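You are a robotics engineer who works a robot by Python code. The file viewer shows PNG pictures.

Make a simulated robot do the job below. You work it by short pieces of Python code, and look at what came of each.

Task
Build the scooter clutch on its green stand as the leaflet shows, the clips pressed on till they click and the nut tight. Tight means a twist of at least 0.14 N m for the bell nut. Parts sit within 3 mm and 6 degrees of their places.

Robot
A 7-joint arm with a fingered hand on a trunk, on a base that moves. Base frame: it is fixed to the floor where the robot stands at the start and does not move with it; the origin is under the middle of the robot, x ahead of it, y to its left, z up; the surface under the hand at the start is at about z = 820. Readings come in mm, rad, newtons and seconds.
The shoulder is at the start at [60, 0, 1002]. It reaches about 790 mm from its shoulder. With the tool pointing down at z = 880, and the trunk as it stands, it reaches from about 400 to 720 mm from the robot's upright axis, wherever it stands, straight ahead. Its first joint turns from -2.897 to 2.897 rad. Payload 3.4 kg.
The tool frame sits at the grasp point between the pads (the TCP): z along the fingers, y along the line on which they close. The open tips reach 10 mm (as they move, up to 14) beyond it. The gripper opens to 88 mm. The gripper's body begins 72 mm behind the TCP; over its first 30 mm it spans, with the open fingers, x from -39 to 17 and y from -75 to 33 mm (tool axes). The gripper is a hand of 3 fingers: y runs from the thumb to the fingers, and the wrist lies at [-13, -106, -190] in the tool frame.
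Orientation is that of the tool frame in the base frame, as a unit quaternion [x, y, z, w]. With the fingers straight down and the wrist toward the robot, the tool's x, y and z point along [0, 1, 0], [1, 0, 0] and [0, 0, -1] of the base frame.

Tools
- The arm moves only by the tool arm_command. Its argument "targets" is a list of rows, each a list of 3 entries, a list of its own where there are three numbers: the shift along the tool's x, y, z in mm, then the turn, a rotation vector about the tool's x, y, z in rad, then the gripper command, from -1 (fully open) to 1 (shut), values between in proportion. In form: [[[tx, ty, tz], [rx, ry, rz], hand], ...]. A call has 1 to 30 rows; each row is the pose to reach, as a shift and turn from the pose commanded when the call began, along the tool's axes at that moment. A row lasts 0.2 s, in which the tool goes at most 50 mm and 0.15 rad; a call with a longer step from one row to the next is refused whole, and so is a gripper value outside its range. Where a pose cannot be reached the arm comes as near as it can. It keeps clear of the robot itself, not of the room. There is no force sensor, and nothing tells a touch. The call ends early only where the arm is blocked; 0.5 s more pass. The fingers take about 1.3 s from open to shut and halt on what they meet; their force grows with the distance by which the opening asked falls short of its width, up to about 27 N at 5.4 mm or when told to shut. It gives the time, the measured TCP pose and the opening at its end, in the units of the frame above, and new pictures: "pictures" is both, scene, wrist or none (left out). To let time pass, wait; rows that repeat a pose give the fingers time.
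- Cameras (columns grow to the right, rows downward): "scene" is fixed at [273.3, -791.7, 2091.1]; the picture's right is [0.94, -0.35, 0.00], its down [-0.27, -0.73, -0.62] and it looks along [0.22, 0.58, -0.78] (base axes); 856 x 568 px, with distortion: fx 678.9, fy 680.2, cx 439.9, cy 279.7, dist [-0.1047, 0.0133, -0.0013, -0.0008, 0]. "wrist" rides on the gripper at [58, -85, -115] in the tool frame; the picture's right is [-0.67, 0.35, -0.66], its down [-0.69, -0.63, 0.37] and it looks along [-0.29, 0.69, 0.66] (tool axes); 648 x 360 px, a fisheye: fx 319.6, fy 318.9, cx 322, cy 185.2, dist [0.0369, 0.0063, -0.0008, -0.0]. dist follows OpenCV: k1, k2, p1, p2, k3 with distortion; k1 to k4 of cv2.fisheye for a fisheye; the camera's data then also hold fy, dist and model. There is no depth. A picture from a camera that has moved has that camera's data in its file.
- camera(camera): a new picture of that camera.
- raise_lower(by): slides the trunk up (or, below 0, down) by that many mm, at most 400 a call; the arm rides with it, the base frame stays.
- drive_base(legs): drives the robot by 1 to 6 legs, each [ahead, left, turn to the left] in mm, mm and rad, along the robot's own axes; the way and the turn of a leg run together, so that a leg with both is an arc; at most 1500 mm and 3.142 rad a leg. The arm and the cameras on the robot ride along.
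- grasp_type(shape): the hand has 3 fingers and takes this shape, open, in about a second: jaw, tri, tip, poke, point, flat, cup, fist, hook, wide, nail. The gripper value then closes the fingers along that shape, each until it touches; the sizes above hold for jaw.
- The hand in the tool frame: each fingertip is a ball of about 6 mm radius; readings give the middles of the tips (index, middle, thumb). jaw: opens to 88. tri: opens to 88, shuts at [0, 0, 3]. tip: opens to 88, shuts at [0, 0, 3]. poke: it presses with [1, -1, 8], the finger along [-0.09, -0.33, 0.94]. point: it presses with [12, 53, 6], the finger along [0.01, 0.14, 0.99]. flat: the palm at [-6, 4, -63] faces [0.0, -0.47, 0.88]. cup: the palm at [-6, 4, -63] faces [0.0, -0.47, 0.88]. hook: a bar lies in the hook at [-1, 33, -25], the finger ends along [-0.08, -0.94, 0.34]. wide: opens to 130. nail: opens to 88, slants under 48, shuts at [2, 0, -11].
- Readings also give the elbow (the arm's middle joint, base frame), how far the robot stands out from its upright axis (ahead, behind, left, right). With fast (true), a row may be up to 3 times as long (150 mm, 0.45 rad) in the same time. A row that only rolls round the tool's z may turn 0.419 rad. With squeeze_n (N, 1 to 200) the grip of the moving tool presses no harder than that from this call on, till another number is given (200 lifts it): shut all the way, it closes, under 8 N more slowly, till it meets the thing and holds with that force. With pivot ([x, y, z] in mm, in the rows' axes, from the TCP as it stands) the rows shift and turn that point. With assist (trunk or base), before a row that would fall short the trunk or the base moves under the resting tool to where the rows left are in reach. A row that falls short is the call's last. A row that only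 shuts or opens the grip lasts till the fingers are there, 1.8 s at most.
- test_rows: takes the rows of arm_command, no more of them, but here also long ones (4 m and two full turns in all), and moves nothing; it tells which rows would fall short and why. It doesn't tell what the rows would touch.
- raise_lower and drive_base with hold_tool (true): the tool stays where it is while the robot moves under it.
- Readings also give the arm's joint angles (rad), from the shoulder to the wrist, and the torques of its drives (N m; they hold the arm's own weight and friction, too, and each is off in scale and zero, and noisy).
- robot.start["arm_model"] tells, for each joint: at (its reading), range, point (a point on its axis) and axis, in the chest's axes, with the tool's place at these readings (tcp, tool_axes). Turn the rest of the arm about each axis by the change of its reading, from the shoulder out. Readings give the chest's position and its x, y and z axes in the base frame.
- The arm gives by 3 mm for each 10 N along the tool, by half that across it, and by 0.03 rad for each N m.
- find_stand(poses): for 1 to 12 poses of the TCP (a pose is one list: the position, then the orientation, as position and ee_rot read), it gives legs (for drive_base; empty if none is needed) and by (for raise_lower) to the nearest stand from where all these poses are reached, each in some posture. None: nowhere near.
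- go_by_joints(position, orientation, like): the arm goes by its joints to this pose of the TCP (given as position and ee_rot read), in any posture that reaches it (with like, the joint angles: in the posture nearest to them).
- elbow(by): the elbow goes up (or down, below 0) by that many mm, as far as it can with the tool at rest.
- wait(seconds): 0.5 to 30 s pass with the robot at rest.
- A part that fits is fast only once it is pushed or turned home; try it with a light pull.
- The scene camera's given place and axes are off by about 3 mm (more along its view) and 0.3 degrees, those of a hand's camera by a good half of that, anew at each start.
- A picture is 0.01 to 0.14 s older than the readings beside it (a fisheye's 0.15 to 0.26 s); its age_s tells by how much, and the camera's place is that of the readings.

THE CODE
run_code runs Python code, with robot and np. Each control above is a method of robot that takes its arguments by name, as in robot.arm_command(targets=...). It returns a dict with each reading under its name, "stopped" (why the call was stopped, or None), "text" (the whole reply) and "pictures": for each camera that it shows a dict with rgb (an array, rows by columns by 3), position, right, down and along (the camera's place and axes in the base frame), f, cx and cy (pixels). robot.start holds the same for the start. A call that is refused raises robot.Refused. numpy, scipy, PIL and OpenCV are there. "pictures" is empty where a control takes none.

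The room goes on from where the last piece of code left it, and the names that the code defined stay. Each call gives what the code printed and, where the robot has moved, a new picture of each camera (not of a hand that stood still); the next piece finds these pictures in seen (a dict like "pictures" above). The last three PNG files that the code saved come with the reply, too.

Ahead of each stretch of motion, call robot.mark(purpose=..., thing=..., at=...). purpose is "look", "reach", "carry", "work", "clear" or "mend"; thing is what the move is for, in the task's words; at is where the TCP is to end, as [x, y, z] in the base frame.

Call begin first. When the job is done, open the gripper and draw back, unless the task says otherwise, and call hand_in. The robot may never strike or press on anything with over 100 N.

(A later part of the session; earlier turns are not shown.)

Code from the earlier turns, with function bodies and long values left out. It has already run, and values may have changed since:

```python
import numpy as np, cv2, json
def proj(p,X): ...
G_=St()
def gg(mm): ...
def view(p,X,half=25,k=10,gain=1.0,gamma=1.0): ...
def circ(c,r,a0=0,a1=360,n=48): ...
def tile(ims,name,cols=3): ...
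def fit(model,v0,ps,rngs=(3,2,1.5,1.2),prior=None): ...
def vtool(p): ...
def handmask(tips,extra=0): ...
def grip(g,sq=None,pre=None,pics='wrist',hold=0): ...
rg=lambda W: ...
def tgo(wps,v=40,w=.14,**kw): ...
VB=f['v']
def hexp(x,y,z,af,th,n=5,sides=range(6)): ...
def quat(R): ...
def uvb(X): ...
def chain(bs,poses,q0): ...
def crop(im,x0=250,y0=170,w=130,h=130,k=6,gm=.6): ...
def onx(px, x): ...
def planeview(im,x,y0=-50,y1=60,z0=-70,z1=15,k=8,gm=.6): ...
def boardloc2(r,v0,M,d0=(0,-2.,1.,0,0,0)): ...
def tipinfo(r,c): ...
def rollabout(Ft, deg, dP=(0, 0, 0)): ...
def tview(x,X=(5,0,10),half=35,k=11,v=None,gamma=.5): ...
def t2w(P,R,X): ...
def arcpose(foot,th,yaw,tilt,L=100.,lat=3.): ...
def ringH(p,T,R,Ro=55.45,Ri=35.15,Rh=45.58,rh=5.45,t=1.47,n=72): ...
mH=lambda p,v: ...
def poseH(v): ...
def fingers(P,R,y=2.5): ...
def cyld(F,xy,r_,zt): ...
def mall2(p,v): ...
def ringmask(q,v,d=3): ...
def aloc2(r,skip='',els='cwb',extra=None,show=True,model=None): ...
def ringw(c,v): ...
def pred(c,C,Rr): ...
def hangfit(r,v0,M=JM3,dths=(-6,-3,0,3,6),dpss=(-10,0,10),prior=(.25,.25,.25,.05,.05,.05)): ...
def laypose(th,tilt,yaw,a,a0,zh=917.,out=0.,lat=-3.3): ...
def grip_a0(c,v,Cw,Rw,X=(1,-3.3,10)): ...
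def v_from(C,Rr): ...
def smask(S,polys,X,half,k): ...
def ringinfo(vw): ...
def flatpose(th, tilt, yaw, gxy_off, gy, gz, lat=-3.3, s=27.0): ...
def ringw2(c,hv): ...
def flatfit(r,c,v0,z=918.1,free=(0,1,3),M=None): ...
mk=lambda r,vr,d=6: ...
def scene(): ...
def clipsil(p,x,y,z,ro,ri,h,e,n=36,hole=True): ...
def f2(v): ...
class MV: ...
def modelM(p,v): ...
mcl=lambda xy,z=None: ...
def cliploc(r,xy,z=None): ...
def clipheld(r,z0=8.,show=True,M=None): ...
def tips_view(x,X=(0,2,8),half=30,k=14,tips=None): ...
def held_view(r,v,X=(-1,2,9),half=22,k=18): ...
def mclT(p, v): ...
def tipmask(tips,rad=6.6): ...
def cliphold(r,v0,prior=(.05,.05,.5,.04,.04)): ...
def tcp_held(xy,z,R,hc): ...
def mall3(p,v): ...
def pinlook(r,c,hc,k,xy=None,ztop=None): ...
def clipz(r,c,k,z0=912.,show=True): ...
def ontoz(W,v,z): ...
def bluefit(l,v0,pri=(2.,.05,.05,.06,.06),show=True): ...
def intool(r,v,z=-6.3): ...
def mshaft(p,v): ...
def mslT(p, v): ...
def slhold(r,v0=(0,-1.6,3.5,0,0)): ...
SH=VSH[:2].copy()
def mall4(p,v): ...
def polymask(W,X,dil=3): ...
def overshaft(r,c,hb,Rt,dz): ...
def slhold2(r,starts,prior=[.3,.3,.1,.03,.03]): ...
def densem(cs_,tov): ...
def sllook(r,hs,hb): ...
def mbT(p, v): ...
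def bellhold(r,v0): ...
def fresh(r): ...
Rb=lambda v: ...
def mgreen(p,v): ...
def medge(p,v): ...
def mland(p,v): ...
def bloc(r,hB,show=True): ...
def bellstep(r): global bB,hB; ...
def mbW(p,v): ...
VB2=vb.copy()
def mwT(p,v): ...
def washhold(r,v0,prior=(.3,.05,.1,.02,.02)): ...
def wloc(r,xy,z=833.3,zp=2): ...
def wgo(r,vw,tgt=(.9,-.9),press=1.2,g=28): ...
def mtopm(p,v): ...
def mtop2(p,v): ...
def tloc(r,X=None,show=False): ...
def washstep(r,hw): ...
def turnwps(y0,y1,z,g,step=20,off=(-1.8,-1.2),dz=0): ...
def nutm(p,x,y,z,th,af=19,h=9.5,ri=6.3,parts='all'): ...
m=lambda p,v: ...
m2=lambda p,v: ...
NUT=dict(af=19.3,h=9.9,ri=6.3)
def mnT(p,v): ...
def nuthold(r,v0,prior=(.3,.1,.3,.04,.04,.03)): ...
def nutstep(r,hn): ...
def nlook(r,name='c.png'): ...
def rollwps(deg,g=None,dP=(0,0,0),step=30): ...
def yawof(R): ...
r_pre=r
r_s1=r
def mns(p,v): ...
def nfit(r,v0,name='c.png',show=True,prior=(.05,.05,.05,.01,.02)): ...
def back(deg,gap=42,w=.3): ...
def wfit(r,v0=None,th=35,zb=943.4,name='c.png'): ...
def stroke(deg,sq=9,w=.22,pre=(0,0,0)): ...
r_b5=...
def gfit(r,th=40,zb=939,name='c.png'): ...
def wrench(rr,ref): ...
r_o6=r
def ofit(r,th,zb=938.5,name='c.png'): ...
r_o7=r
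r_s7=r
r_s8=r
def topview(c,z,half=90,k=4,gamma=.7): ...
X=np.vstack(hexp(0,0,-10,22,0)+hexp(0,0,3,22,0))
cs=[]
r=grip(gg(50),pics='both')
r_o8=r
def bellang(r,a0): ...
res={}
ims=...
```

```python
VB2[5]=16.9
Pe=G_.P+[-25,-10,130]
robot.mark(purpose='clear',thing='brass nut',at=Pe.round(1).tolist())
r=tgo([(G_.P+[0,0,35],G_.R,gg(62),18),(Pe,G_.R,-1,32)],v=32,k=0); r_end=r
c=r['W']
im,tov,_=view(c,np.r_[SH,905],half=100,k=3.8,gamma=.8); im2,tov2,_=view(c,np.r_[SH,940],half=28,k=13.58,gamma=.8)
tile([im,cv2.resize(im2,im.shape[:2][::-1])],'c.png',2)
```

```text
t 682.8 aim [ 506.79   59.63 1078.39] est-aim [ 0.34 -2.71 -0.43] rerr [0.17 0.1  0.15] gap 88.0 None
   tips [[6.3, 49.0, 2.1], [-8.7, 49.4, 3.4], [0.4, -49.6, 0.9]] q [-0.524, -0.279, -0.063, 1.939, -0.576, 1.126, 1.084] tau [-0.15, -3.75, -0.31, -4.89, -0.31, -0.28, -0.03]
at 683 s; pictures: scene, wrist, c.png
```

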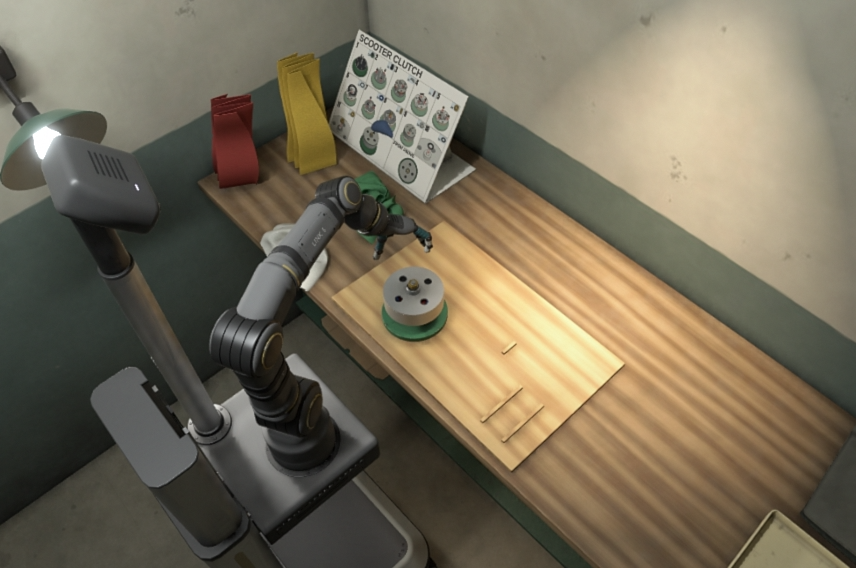

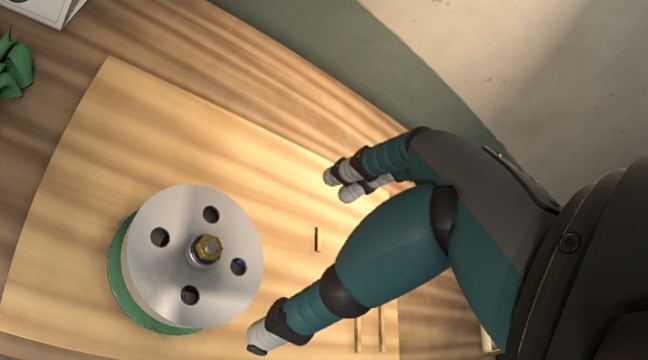

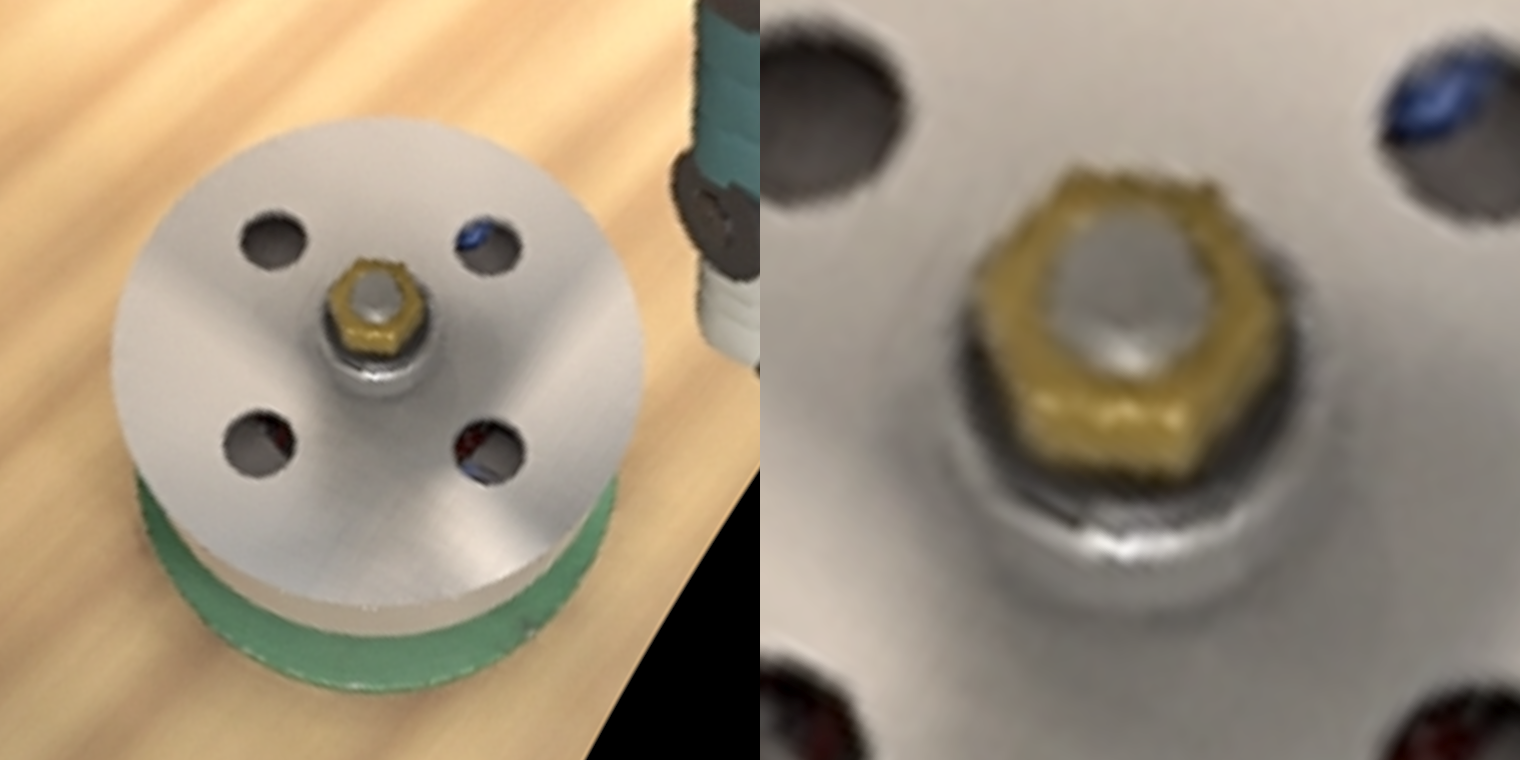

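```python
a=robot.start['pictures']['scene']['rgb']; b=r_end['pictures']['scene']['rgb']
tile([a,b],'a.png',1)
c=tloc(r_end); c['th0']=56.7
def m(p,v):
    o_=nutm(p,*v,**NUT); return o_[:-3]+o_[-2:]
c['mask']=handmask(r_end['fingertips'],2)
v,med=fit(m,[SH[0],SH[1],939.2,56.7],[c],rngs=(2,1.5,1.2,1),prior=(.5,.5,.3,.001)); print(v,med)
f=fit(lambda p,v:mbW(p,v),VB2,[c],rngs=(2,1.5,1.2)); print(f)
```

```text
loc [-2.15  0.57  0.85 -0.03  0.08  0.06] [0.16] [ 504.88   57.51 1078.73]
[530.43  69.35 940.09  54.39] 0.1625587104619059
(array([529.89,  69.14, 925.02,   0.54,   0.74,  16.96]), 0.14211020393971557)
at 683 s; pictures: a.png
```

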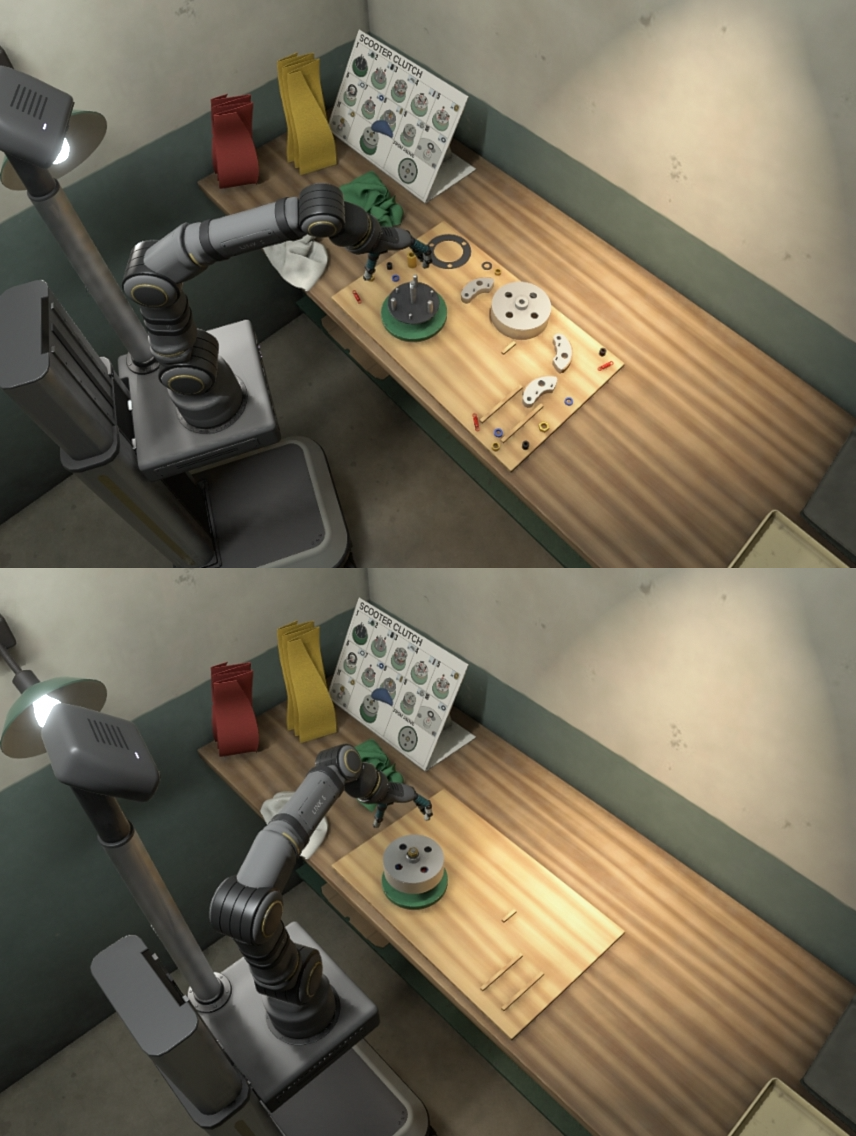

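Request:
hand_in()

```text
Handed in.
```

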